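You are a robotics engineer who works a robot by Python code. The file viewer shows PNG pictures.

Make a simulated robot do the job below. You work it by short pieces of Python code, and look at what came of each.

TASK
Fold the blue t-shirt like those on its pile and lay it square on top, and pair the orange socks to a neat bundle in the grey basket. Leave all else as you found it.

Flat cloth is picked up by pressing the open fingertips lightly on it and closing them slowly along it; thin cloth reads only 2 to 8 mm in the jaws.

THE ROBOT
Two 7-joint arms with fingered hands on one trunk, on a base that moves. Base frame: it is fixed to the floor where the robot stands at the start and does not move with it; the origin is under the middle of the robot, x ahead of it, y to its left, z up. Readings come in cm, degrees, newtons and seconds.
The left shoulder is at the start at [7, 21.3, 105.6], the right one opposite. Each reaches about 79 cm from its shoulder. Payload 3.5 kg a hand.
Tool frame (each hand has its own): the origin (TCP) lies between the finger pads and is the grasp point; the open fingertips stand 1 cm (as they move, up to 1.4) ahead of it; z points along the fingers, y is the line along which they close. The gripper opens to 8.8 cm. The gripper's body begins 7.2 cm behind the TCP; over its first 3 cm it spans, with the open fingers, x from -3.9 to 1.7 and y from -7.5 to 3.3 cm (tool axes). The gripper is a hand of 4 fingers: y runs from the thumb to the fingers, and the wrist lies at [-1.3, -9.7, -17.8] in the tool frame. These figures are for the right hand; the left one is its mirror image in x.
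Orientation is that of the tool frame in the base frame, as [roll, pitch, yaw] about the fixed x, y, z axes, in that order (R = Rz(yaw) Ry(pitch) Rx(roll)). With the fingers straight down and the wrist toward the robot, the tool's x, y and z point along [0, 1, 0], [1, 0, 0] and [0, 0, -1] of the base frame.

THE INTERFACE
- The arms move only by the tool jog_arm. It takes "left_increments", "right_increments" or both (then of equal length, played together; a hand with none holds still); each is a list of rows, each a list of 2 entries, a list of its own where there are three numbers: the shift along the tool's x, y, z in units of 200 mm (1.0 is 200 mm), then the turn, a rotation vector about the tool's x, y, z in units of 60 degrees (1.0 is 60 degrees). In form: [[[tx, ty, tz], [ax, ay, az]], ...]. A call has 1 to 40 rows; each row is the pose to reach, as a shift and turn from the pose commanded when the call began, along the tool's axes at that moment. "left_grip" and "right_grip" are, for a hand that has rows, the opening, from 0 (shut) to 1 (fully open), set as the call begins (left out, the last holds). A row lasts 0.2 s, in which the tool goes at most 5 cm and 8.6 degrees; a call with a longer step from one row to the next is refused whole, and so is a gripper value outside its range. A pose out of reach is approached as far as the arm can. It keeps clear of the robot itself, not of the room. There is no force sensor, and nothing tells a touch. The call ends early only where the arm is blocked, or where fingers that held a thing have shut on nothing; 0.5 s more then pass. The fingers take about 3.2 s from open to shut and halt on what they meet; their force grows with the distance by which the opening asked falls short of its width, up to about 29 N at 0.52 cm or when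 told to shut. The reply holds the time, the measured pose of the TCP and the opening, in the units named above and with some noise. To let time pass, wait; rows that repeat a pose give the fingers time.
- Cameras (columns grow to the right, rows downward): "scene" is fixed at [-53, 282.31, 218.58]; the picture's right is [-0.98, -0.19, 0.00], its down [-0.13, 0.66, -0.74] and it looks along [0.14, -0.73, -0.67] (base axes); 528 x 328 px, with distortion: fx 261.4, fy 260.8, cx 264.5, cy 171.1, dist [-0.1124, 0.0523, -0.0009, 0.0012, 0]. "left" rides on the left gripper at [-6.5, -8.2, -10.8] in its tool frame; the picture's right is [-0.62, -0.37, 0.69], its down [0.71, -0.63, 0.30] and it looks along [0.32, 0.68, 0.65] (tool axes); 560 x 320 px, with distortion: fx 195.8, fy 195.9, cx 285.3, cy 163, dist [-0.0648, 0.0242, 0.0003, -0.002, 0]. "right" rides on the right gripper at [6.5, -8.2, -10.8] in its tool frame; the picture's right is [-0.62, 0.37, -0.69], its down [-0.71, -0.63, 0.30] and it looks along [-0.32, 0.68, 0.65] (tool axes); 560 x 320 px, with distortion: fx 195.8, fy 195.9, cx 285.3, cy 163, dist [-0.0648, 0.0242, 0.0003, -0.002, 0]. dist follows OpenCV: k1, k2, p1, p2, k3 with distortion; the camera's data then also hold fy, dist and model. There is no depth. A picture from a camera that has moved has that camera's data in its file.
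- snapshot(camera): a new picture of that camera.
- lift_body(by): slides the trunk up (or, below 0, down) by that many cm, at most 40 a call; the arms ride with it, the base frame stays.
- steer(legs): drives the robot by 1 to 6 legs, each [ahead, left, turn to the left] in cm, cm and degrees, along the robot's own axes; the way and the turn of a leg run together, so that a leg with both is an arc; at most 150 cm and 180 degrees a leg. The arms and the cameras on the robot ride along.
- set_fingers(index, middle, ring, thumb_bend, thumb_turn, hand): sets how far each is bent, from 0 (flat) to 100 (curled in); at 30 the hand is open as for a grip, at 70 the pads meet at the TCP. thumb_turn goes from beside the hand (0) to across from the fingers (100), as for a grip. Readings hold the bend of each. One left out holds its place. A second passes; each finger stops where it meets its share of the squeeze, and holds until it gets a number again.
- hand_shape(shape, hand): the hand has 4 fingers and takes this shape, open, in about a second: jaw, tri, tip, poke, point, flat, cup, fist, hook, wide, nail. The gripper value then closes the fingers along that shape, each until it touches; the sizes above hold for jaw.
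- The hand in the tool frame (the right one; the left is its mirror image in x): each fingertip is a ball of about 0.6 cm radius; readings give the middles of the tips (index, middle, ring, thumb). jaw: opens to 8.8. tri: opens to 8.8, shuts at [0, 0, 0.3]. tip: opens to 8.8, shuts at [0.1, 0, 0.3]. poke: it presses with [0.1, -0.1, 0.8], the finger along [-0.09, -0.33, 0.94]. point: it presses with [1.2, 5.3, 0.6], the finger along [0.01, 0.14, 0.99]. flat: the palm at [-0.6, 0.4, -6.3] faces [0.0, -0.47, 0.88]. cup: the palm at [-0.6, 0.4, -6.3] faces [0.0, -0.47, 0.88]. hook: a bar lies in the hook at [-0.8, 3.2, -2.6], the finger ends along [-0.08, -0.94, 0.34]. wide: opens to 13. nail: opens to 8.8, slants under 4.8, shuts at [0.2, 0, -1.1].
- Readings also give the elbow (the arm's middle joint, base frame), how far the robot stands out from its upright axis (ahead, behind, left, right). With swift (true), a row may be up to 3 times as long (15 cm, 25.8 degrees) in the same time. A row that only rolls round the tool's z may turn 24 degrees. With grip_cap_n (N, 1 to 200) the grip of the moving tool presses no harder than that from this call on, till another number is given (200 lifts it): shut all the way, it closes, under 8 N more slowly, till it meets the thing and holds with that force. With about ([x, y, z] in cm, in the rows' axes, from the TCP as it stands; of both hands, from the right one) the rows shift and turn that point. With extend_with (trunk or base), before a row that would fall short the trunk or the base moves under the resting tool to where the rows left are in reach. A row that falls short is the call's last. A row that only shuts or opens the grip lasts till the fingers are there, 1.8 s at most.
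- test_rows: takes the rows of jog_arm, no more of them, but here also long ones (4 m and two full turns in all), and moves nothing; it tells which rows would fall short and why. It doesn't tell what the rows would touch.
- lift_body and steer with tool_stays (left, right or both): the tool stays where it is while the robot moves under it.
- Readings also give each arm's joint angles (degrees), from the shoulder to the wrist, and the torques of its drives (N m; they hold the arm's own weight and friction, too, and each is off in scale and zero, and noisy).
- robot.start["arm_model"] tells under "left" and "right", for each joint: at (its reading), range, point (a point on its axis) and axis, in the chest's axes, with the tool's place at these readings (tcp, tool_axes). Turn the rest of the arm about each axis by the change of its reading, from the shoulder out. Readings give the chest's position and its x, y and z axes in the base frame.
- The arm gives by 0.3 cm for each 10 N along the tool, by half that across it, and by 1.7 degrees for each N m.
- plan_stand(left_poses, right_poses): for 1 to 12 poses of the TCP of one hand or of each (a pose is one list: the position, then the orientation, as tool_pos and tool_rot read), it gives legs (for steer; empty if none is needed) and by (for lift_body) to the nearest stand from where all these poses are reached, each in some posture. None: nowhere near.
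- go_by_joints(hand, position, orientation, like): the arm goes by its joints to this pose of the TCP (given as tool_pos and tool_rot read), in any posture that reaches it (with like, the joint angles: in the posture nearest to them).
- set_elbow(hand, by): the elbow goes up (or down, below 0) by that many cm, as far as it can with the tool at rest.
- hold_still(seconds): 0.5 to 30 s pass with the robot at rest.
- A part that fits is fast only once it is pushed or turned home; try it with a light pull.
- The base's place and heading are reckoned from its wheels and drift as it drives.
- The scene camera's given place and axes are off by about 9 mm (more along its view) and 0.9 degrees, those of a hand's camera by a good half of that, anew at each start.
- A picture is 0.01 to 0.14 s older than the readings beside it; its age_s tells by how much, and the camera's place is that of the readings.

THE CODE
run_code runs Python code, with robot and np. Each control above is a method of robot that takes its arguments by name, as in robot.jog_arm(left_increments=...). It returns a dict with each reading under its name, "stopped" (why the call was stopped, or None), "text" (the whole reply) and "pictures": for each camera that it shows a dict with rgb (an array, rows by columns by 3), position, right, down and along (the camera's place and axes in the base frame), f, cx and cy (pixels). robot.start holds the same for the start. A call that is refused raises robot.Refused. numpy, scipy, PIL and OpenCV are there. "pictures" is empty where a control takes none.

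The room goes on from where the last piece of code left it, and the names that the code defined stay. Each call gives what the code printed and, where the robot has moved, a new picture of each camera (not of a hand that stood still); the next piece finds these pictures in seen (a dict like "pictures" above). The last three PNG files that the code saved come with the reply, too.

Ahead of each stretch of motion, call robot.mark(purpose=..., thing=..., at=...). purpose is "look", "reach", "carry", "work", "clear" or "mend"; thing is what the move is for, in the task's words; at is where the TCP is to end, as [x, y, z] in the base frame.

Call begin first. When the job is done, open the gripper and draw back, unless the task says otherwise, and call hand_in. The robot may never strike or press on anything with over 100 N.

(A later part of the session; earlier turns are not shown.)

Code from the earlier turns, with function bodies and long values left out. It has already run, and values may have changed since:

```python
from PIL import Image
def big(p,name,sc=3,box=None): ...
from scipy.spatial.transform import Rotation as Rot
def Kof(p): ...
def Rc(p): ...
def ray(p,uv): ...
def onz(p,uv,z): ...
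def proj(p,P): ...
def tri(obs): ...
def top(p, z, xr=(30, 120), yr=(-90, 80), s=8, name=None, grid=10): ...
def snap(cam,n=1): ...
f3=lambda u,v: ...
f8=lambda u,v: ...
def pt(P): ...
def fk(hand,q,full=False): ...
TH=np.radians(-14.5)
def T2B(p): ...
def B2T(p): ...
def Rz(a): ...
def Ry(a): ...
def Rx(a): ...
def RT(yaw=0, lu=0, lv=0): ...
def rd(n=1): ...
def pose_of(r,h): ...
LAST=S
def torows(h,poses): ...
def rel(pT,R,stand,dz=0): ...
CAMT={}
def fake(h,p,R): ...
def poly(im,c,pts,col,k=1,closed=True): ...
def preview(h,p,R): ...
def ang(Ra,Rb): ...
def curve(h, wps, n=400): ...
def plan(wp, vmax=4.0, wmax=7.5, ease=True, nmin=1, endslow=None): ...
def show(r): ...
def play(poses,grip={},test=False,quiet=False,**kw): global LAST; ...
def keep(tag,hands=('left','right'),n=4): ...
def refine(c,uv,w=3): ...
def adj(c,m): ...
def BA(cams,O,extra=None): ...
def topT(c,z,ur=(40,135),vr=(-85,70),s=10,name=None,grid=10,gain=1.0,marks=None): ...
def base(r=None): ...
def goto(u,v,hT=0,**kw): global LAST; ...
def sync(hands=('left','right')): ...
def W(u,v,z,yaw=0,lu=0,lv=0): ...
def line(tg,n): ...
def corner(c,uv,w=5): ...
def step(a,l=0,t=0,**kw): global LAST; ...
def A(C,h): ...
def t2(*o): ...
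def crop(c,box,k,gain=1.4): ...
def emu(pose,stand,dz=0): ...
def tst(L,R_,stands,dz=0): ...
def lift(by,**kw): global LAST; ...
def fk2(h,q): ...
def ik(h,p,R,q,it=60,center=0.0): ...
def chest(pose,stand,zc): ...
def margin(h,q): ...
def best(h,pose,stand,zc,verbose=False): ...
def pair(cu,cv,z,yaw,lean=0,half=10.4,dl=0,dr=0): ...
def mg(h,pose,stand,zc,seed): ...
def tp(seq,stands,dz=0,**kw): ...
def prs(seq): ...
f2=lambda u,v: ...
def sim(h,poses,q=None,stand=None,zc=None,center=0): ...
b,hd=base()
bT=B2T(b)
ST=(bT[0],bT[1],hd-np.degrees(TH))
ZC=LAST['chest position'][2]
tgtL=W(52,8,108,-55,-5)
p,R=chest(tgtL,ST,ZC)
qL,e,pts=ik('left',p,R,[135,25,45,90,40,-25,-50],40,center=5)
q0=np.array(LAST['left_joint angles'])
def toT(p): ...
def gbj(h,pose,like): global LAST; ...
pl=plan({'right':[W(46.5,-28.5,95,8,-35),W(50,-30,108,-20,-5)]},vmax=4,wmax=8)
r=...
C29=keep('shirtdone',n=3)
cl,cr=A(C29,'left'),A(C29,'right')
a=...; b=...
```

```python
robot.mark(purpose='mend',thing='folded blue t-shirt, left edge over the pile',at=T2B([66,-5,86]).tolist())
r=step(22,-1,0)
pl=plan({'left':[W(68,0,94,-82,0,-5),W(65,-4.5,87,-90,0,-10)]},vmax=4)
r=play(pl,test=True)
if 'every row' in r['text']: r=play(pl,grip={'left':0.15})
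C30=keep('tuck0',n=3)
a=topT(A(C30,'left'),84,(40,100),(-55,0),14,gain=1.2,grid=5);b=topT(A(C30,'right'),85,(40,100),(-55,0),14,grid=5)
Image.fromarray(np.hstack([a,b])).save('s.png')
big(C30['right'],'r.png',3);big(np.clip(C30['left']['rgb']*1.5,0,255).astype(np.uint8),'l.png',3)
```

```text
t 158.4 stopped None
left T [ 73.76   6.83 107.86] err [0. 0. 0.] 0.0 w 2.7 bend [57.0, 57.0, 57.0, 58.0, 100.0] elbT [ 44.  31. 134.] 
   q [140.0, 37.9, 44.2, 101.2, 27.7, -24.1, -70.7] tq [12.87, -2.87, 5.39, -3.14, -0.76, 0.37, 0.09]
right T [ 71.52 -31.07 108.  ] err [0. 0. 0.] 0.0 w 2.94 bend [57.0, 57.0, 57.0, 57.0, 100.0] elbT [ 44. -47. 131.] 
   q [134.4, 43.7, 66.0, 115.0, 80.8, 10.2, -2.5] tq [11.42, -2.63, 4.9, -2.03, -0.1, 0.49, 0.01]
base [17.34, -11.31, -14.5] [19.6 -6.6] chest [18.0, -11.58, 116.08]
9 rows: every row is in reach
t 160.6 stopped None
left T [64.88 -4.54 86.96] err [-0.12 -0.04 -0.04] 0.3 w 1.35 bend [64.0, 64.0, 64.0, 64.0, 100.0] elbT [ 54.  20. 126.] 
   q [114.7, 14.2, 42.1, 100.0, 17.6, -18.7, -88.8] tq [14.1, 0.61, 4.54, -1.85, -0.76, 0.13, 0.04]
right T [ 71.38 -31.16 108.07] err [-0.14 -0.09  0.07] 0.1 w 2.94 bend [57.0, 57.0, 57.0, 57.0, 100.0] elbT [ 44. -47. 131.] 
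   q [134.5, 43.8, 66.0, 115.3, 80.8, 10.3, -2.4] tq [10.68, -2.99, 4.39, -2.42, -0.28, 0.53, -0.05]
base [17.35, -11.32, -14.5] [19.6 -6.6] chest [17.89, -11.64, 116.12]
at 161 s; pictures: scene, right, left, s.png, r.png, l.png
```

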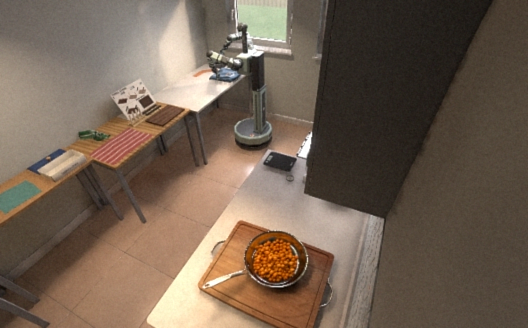

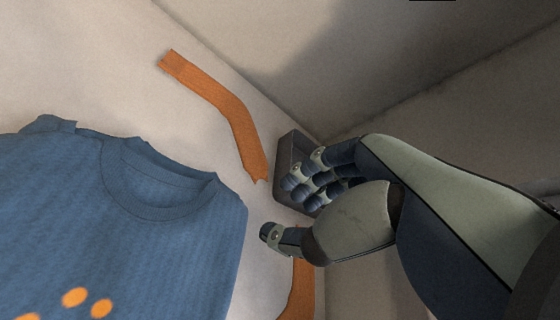

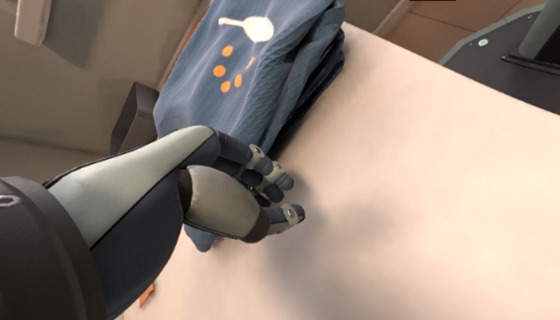

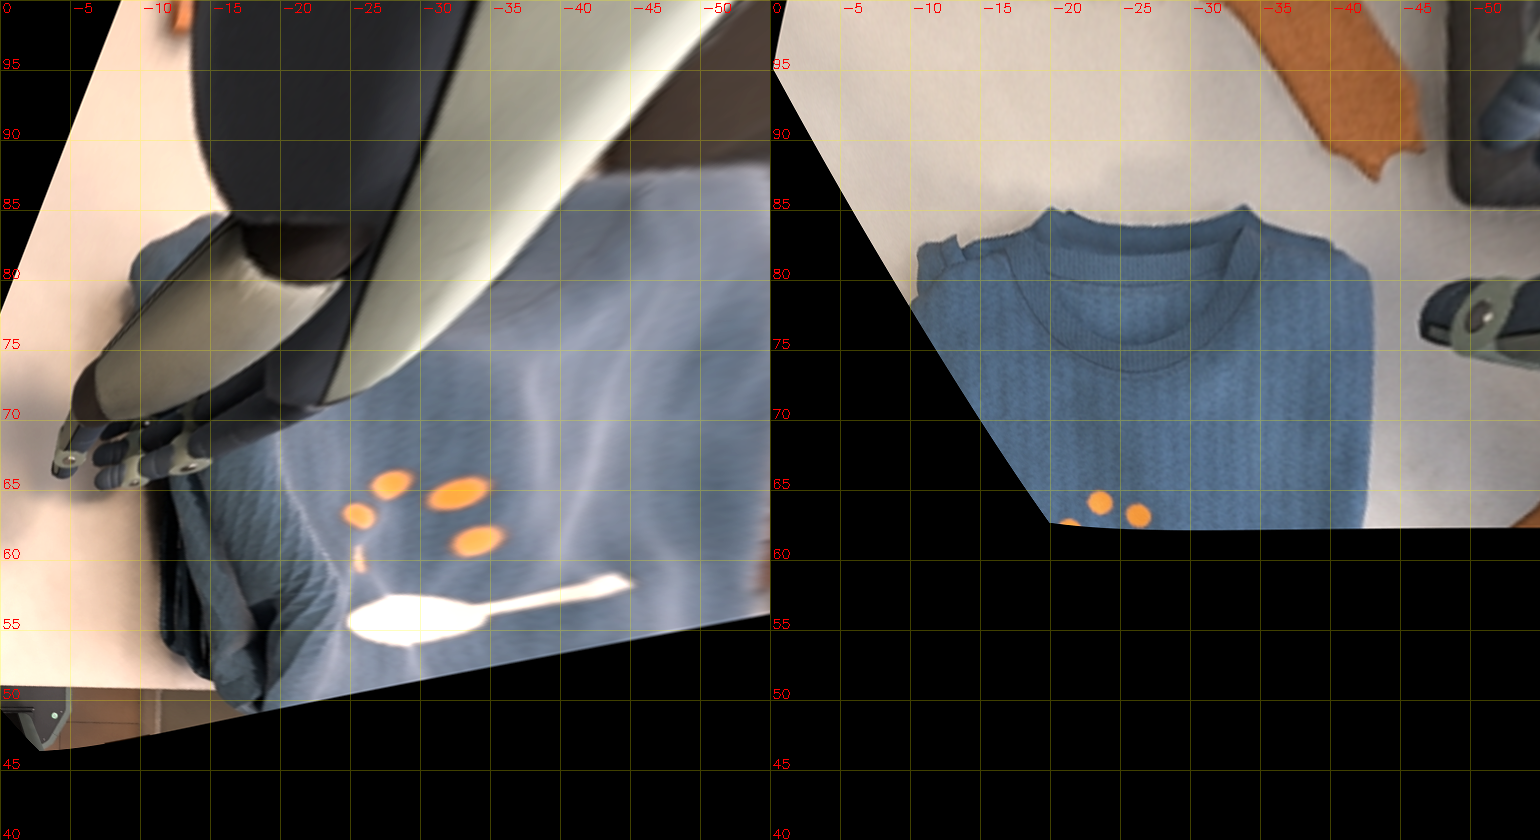

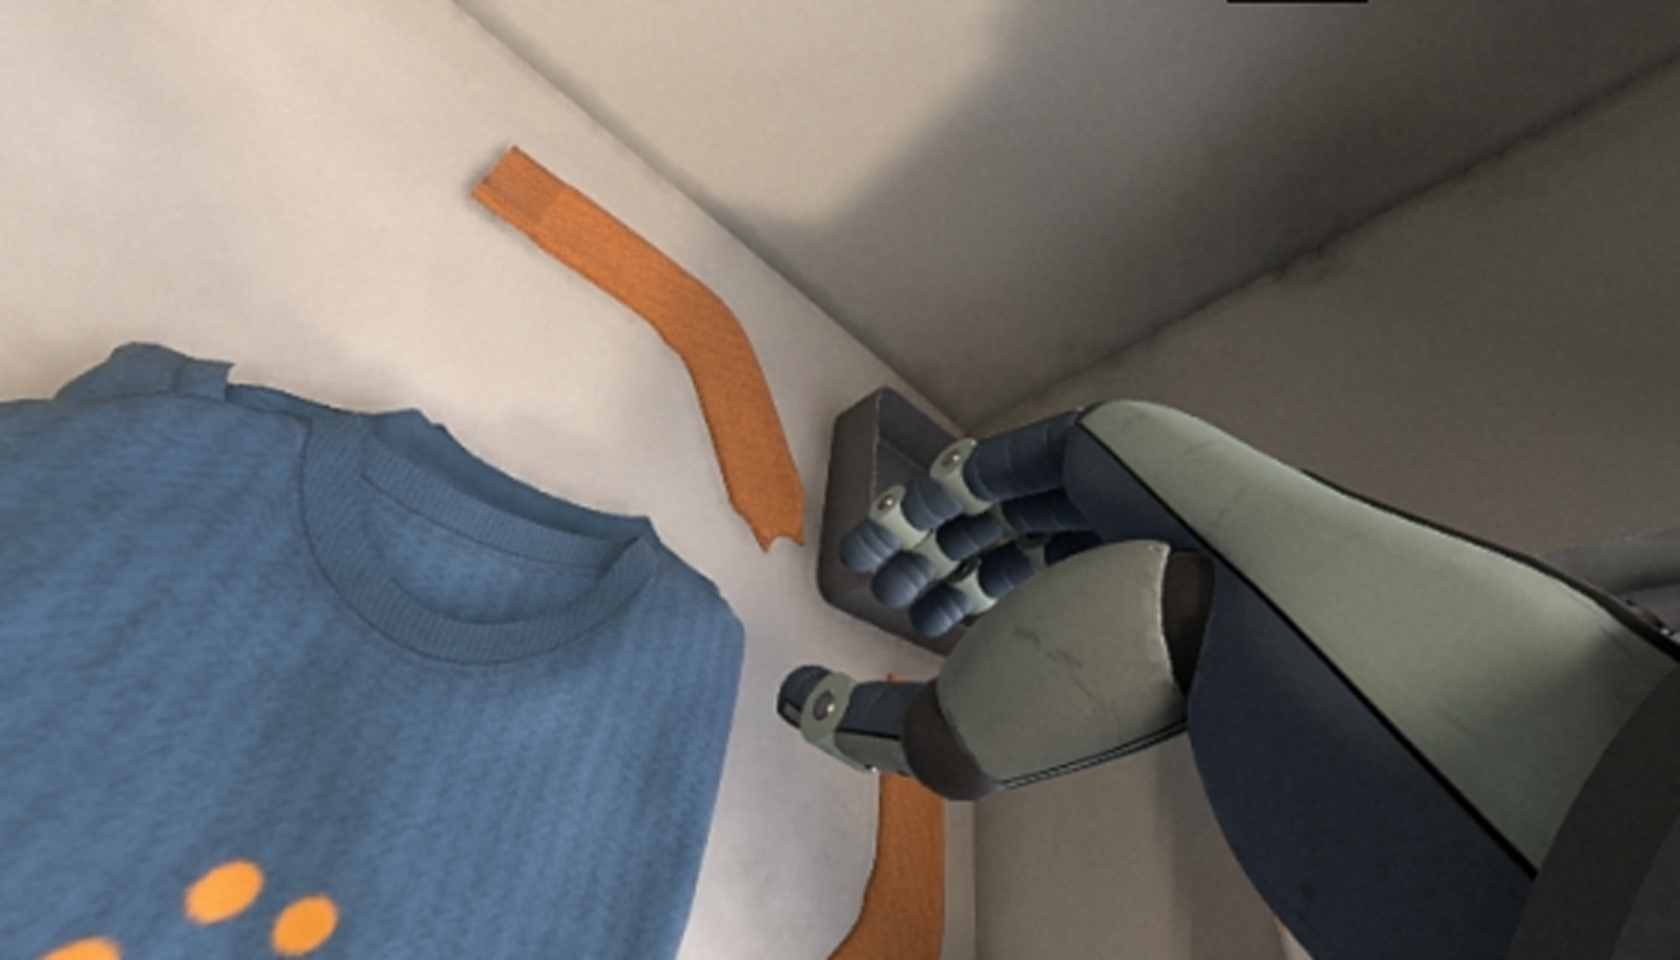

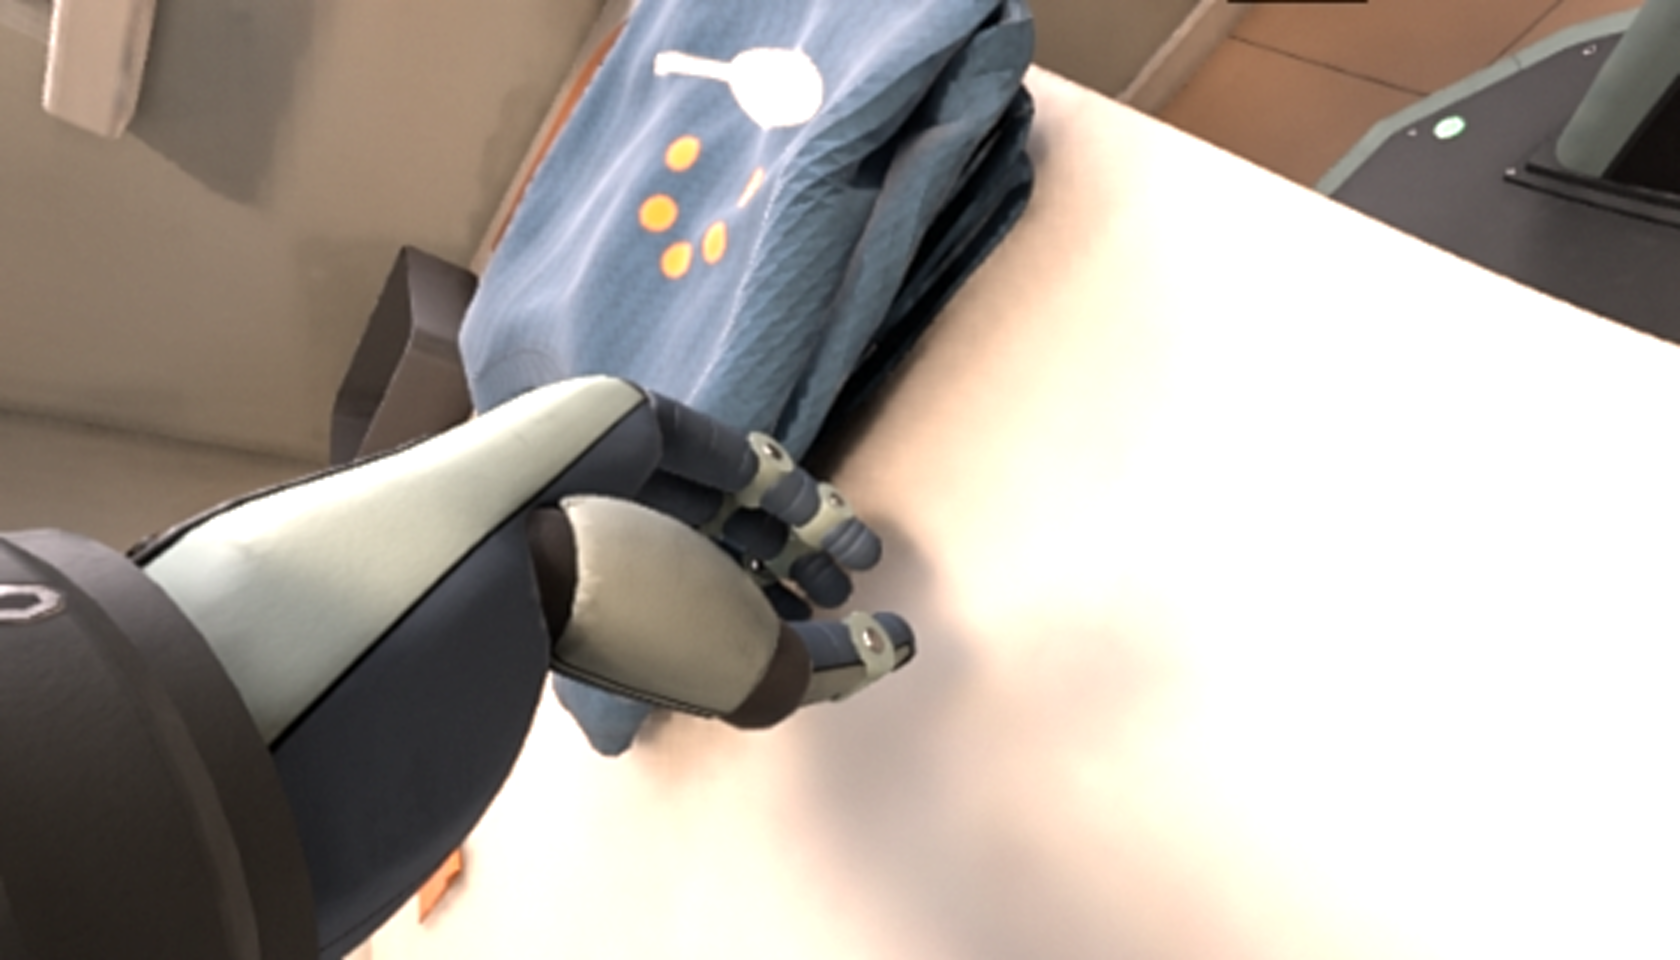

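```python
robot.mark(purpose='mend',thing='folded blue t-shirt, left edge over the pile',at=T2B([76,-12,85.3]).tolist())
pl=plan({'left':[W(75.5,-4.5,83.8,-90,0,-12),W(76,-8.5,83.9,-90,0,-12),W(76,-12,85.3,-90,0,-12)]},vmax=2.0)
r=play(pl,test=True)
if 'every row' in r['text']: r=play(pl)
C31=keep('tuck1',n=2)
b=topT(A(C31,'right'),85,(60,100),(-55,0),14,grid=5);a=topT(A(C30,'right'),85,(60,100),(-55,0),14,grid=5)
Image.fromarray(np.hstack([a,b])).save('s.png')
big(C31['right'],'r.png',3);big(np.clip(C31['left']['rgb']*1.5,0,255).astype(np.uint8),'l.png',3)
```

```text
12 rows: every row is in reach
t 163.5 stopped None
left T [ 75.89 -12.04  85.33] err [-0.11 -0.04  0.03] 0.1 w 1.53 bend [64.0, 64.0, 64.0, 64.0, 100.0] elbT [ 56.   8. 119.] 
   q [100.5, -8.5, 38.8, 52.3, 16.8, -42.2, -88.0] tq [16.5, 0.91, 3.47, -2.99, -0.73, 0.13, 0.01]
right T [ 71.38 -31.18 108.07] err [-0.14 -0.11  0.07] 0.1 w 2.94 bend [57.0, 57.0, 57.0, 57.0, 100.0] elbT [ 44. -47. 131.] 
   q [134.5, 43.8, 66.0, 115.3, 80.9, 10.3, -2.3] tq [10.5, -3.67, 4.54, -2.43, -0.2, 0.55, -0.01]
base [17.36, -11.32, -14.5] [19.6 -6.6] chest [17.9, -11.68, 116.12]
at 165 s; pictures: scene, left, s.png, r.png, l.png
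```

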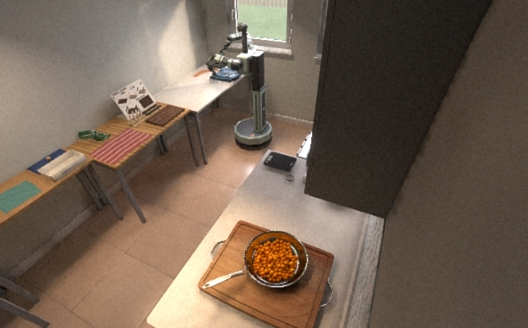

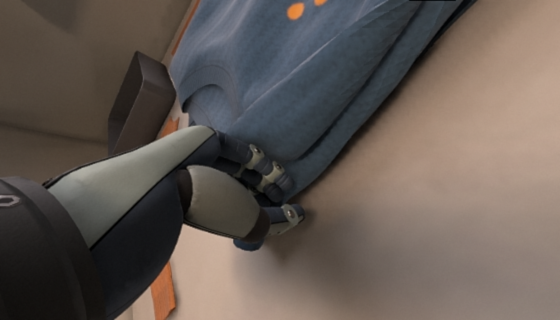

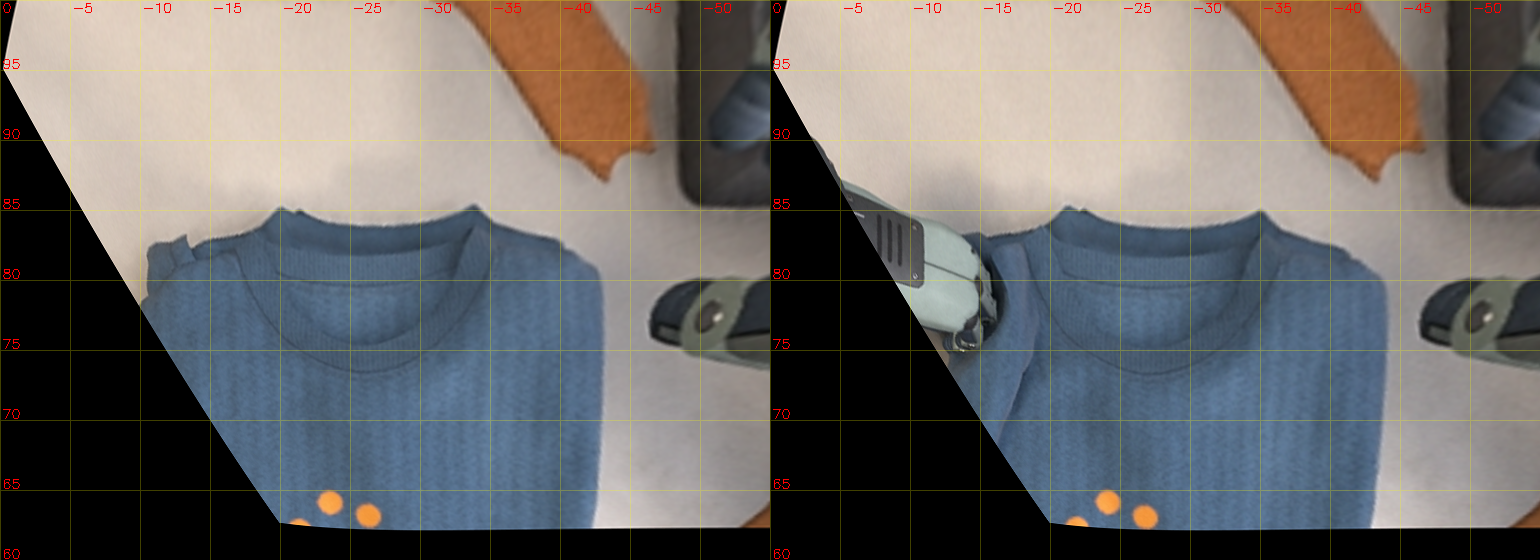

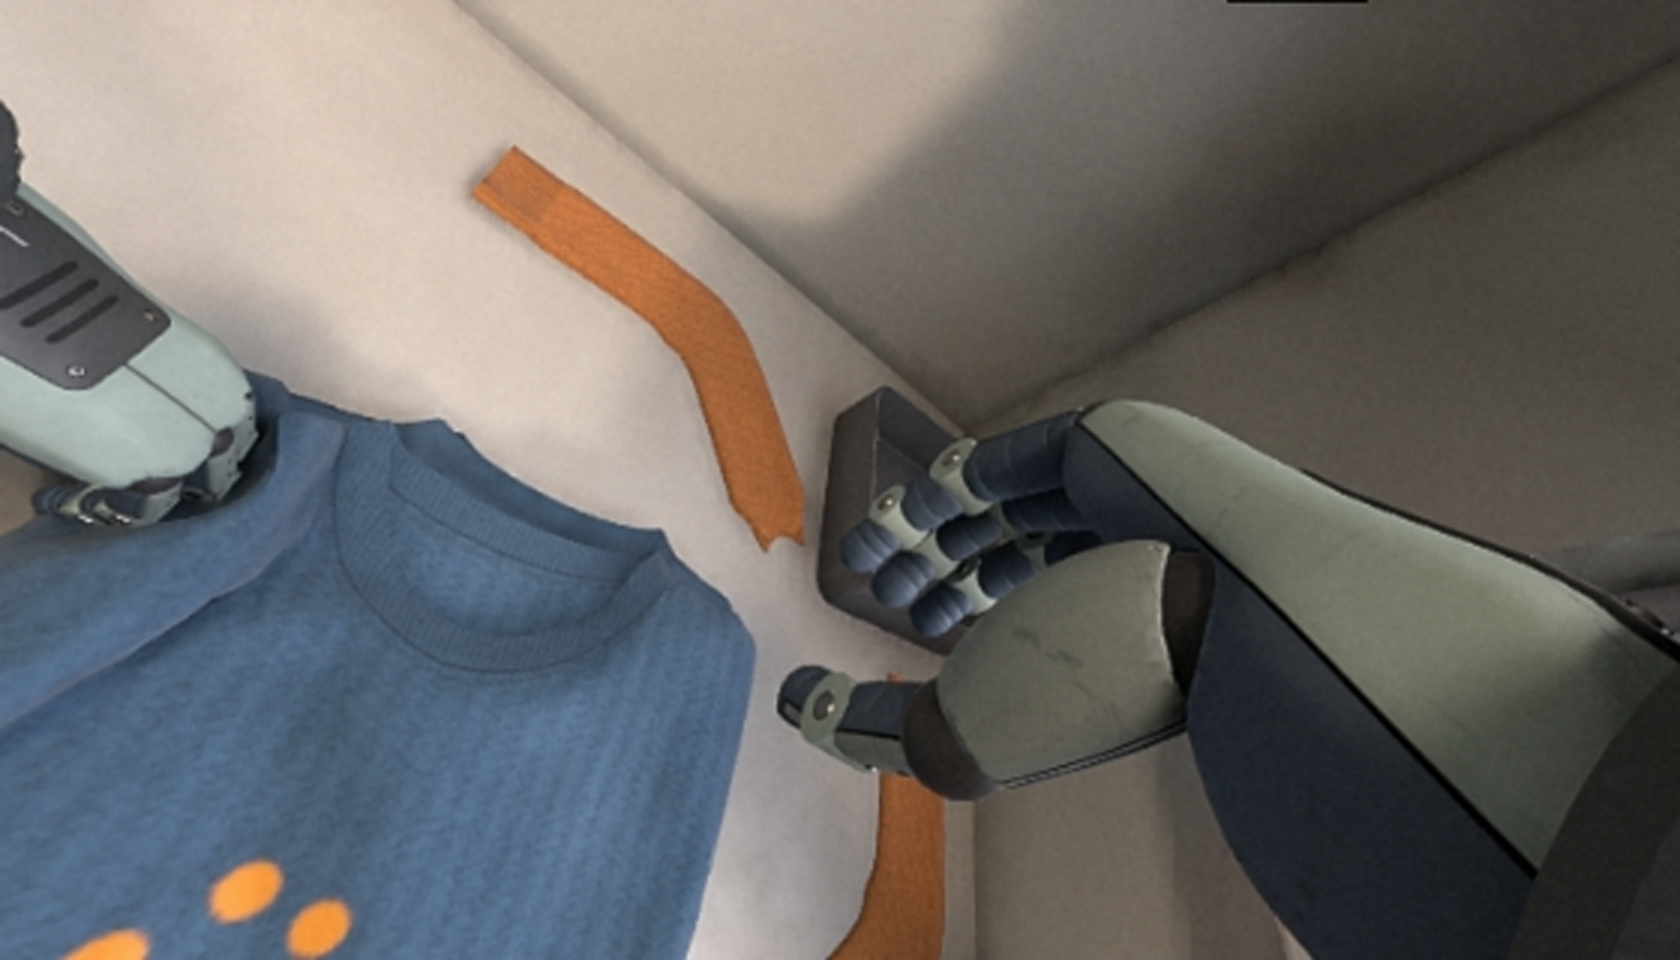

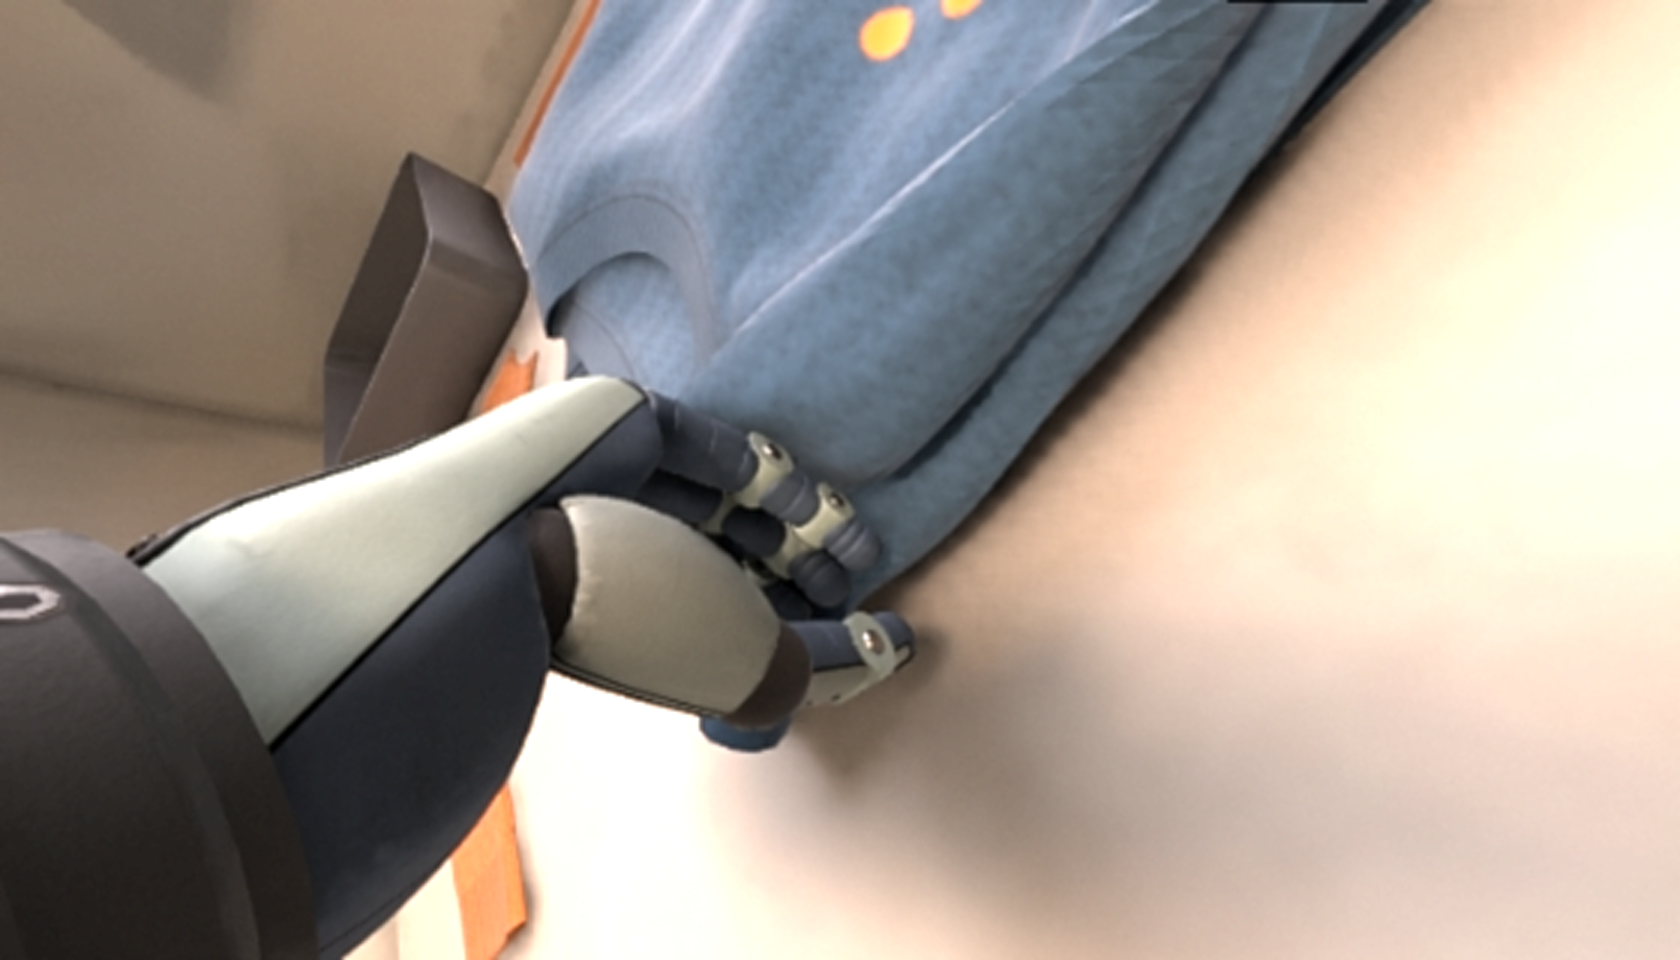

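```python
robot.mark(purpose='clear',thing='folded blue t-shirt',at=T2B([70,3,97]).tolist())
pl=plan({'left':[W(76,-7.5,86.3,-90,0,-10),W(70,3,97,-70,0,0)]},vmax=3.5)
r=play(pl)
C32=keep('tuck2',n=3)
b=topT(A(C32,'right'),85,(40,100),(-55,0),14,grid=5);a=topT(A(C32,'left'),84,(40,100),(-55,0),14,grid=5,gain=1.2)
Image.fromarray(np.hstack([a,b])).save('s.png')
big(C32['right'],'r.png',3);big(np.clip(C32['left']['rgb']*1.5,0,255).astype(np.uint8),'l.png',3)
```

```text
t 167.4 stopped None
left T [69.84  2.98 97.02] err [-0.16 -0.02  0.02] 0.2 w 1.47 bend [64.0, 64.0, 64.0, 64.0, 100.0] elbT [ 49.  30. 129.] 
   q [126.0, 35.0, 43.4, 104.4, 19.8, -21.3, -81.1] tq [12.78, -1.76, 5.57, -2.56, -0.91, 0.14, 0.07]
right T [ 71.38 -31.1  108.04] err [-0.14 -0.03  0.04] 0.1 w 2.94 bend [57.0, 57.0, 57.0, 57.0, 100.0] elbT [ 44. -47. 131.] 
   q [134.4, 43.8, 66.0, 115.2, 80.8, 10.3, -2.5] tq [10.62, -3.6, 4.54, -2.26, -0.19, 0.56, -0.02]
base [17.35, -11.32, -14.5] [19.6 -6.6] chest [17.88, -11.57, 116.08]
at 167 s; pictures: scene, left, s.png, r.png, l.png
```

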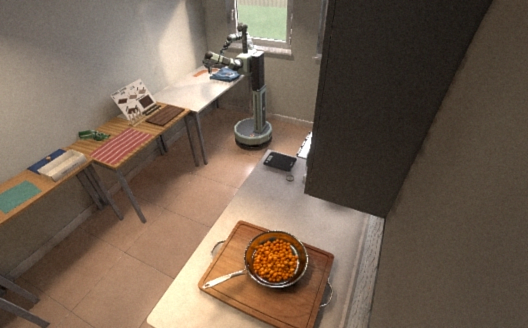

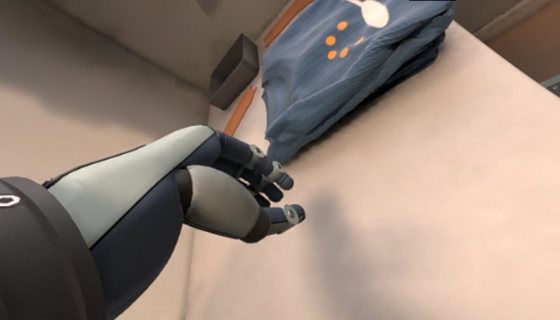

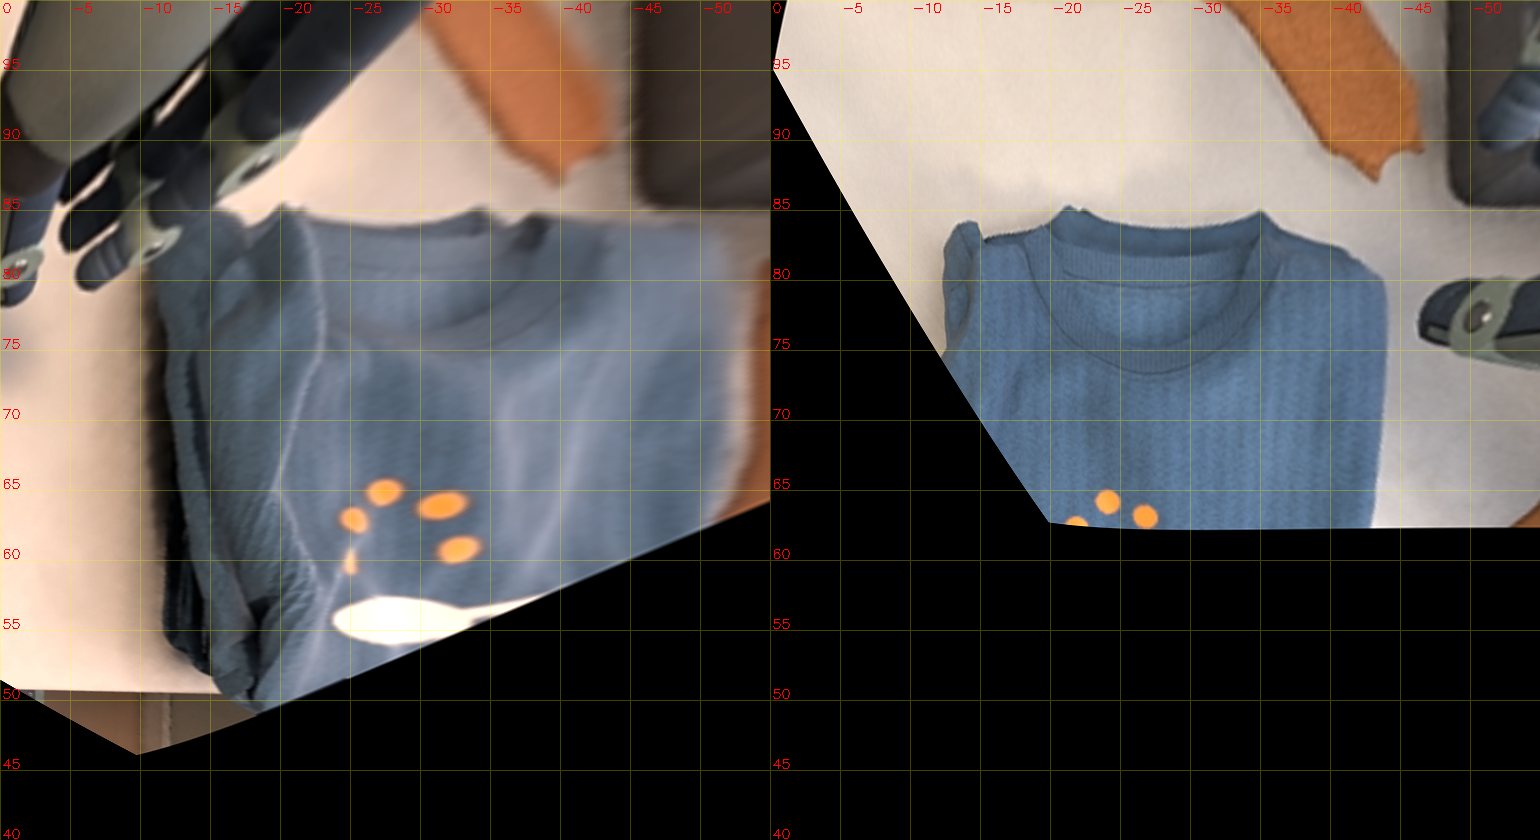

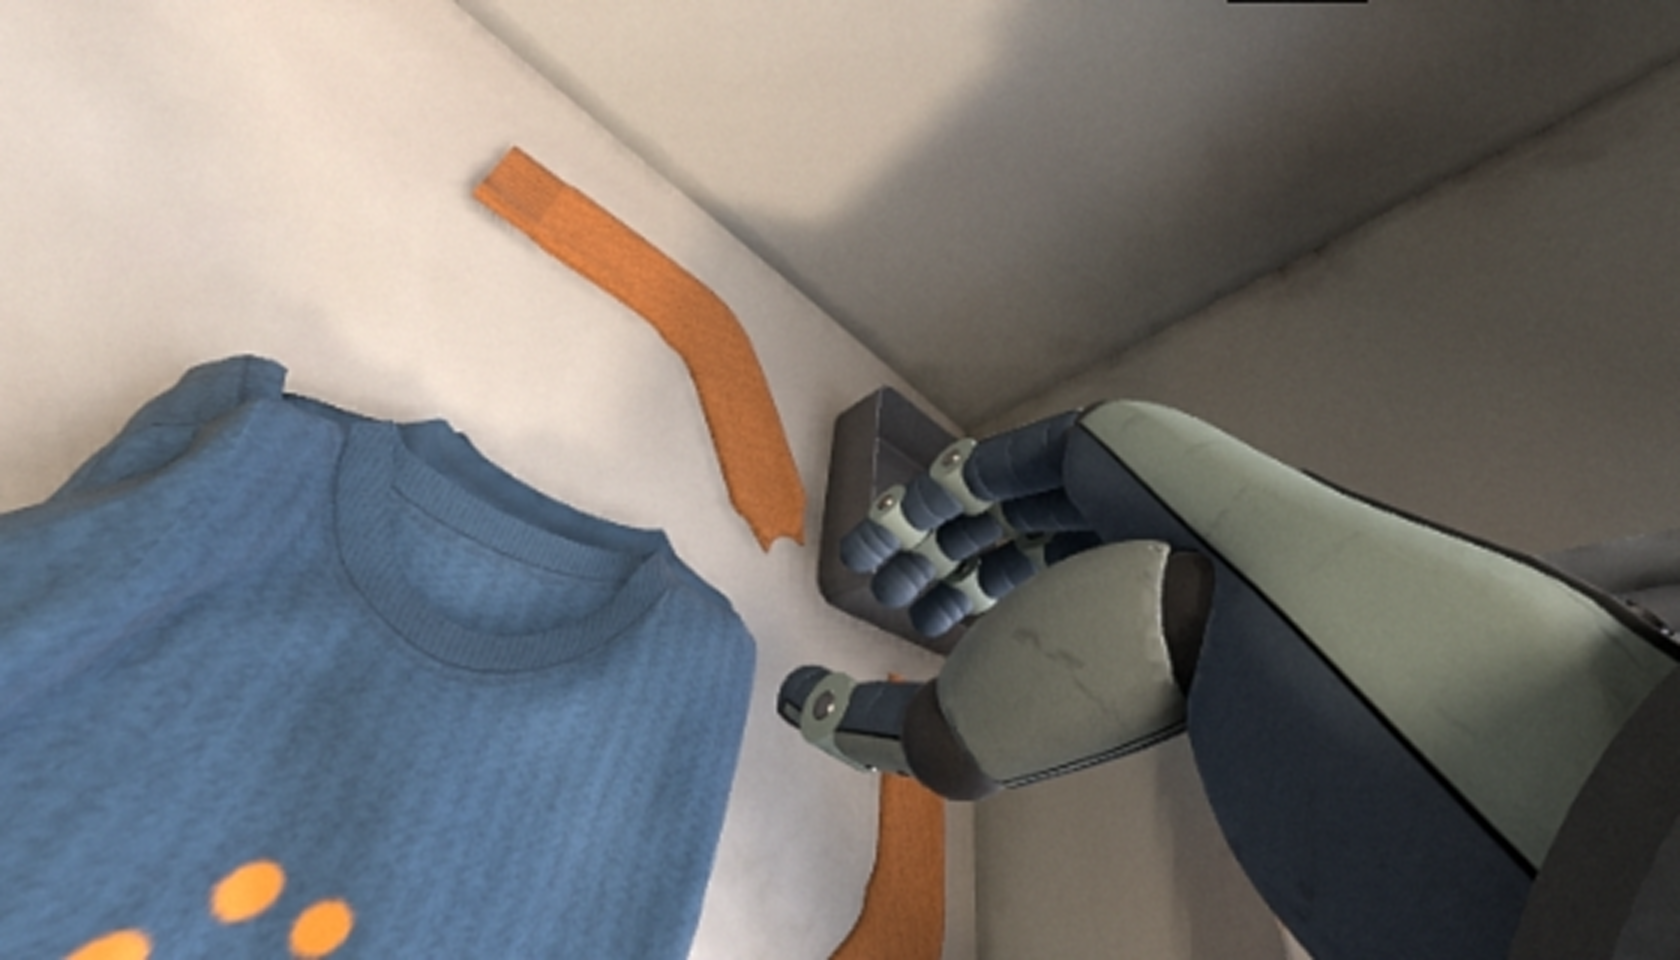

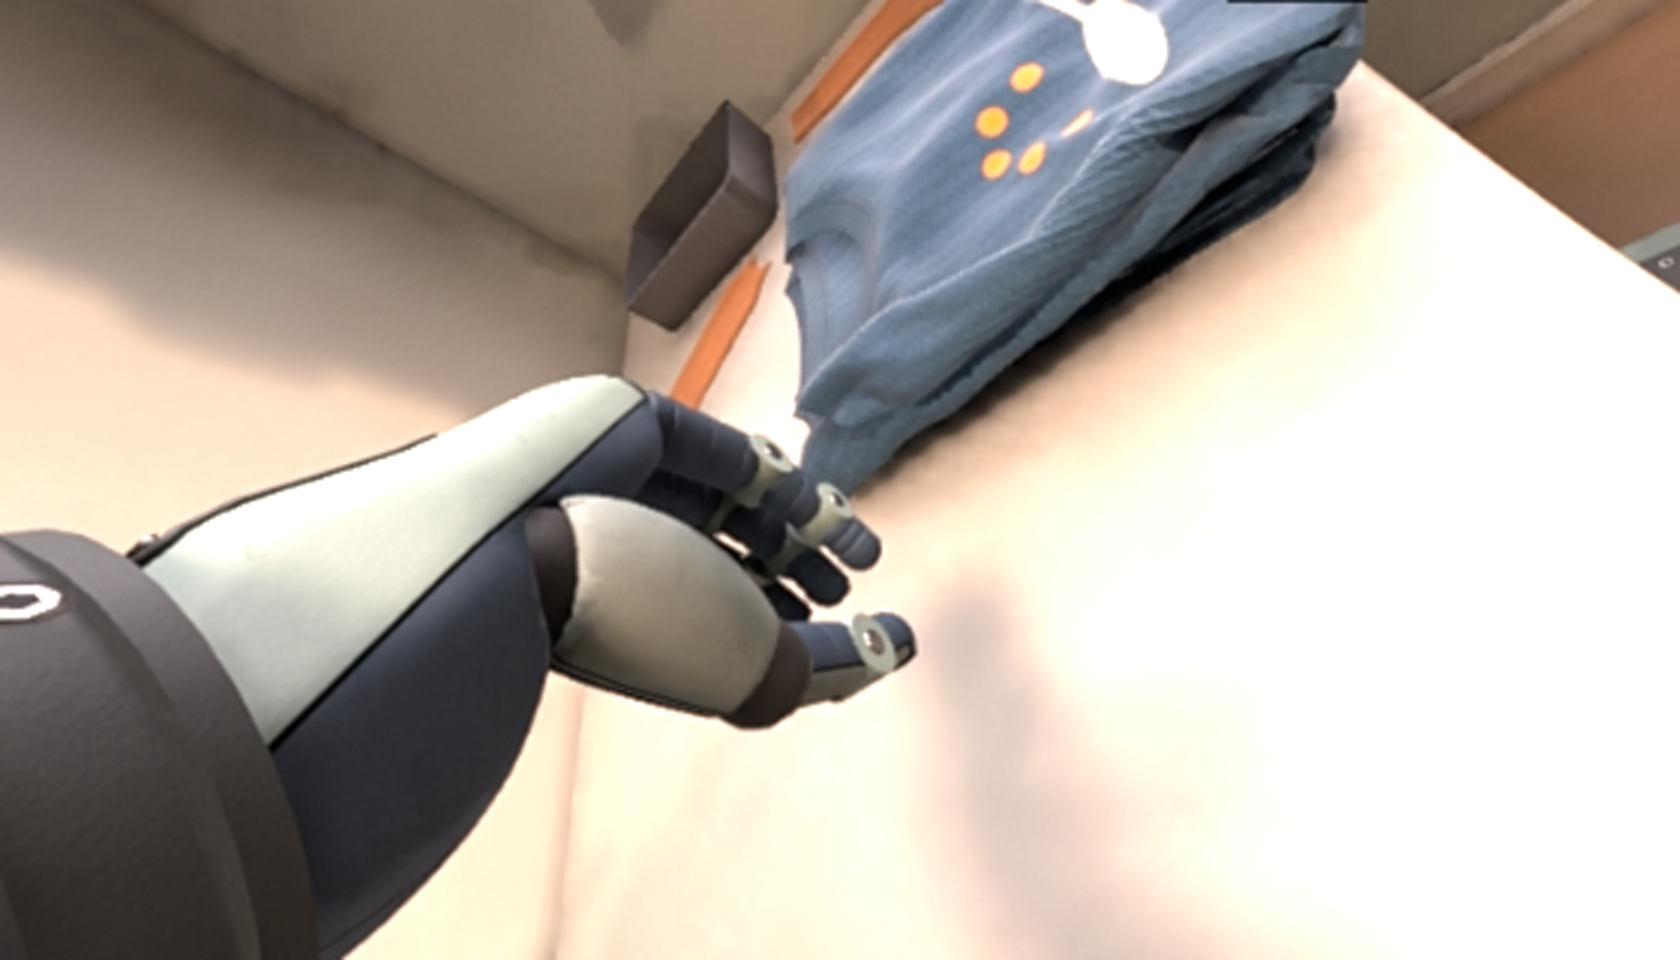

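```python
S=snap('scene',4)
C=keep('sockstart')
big(S,'s.png',2)
big(C['right'],'r.png',2)
topT(A(C,'right'),80.6,(40,125),(-85,0),10,'rt.png')
show(LAST)
```

```text
t 167.4 stopped None
left T [69.84  2.98 97.02] err [-0.16 -0.02  0.02] 0.2 w 1.47 bend [64.0, 64.0, 64.0, 64.0, 100.0] elbT [ 49.  30. 129.] 
   q [126.0, 35.0, 43.4, 104.4, 19.8, -21.3, -81.1] tq [12.78, -1.76, 5.57, -2.56, -0.91, 0.14, 0.07]
right T [ 71.38 -31.1  108.04] err [-0.14 -0.03  0.04] 0.1 w 2.94 bend [57.0, 57.0, 57.0, 57.0, 100.0] elbT [ 44. -47. 131.] 
   q [134.4, 43.8, 66.0, 115.2, 80.8, 10.3, -2.5] tq [10.62, -3.6, 4.54, -2.26, -0.19, 0.56, -0.02]
base [17.35, -11.32, -14.5] [19.6 -6.6] chest [17.88, -11.57, 116.08]
at 167 s; pictures: s.png, r.png, rt.png
```

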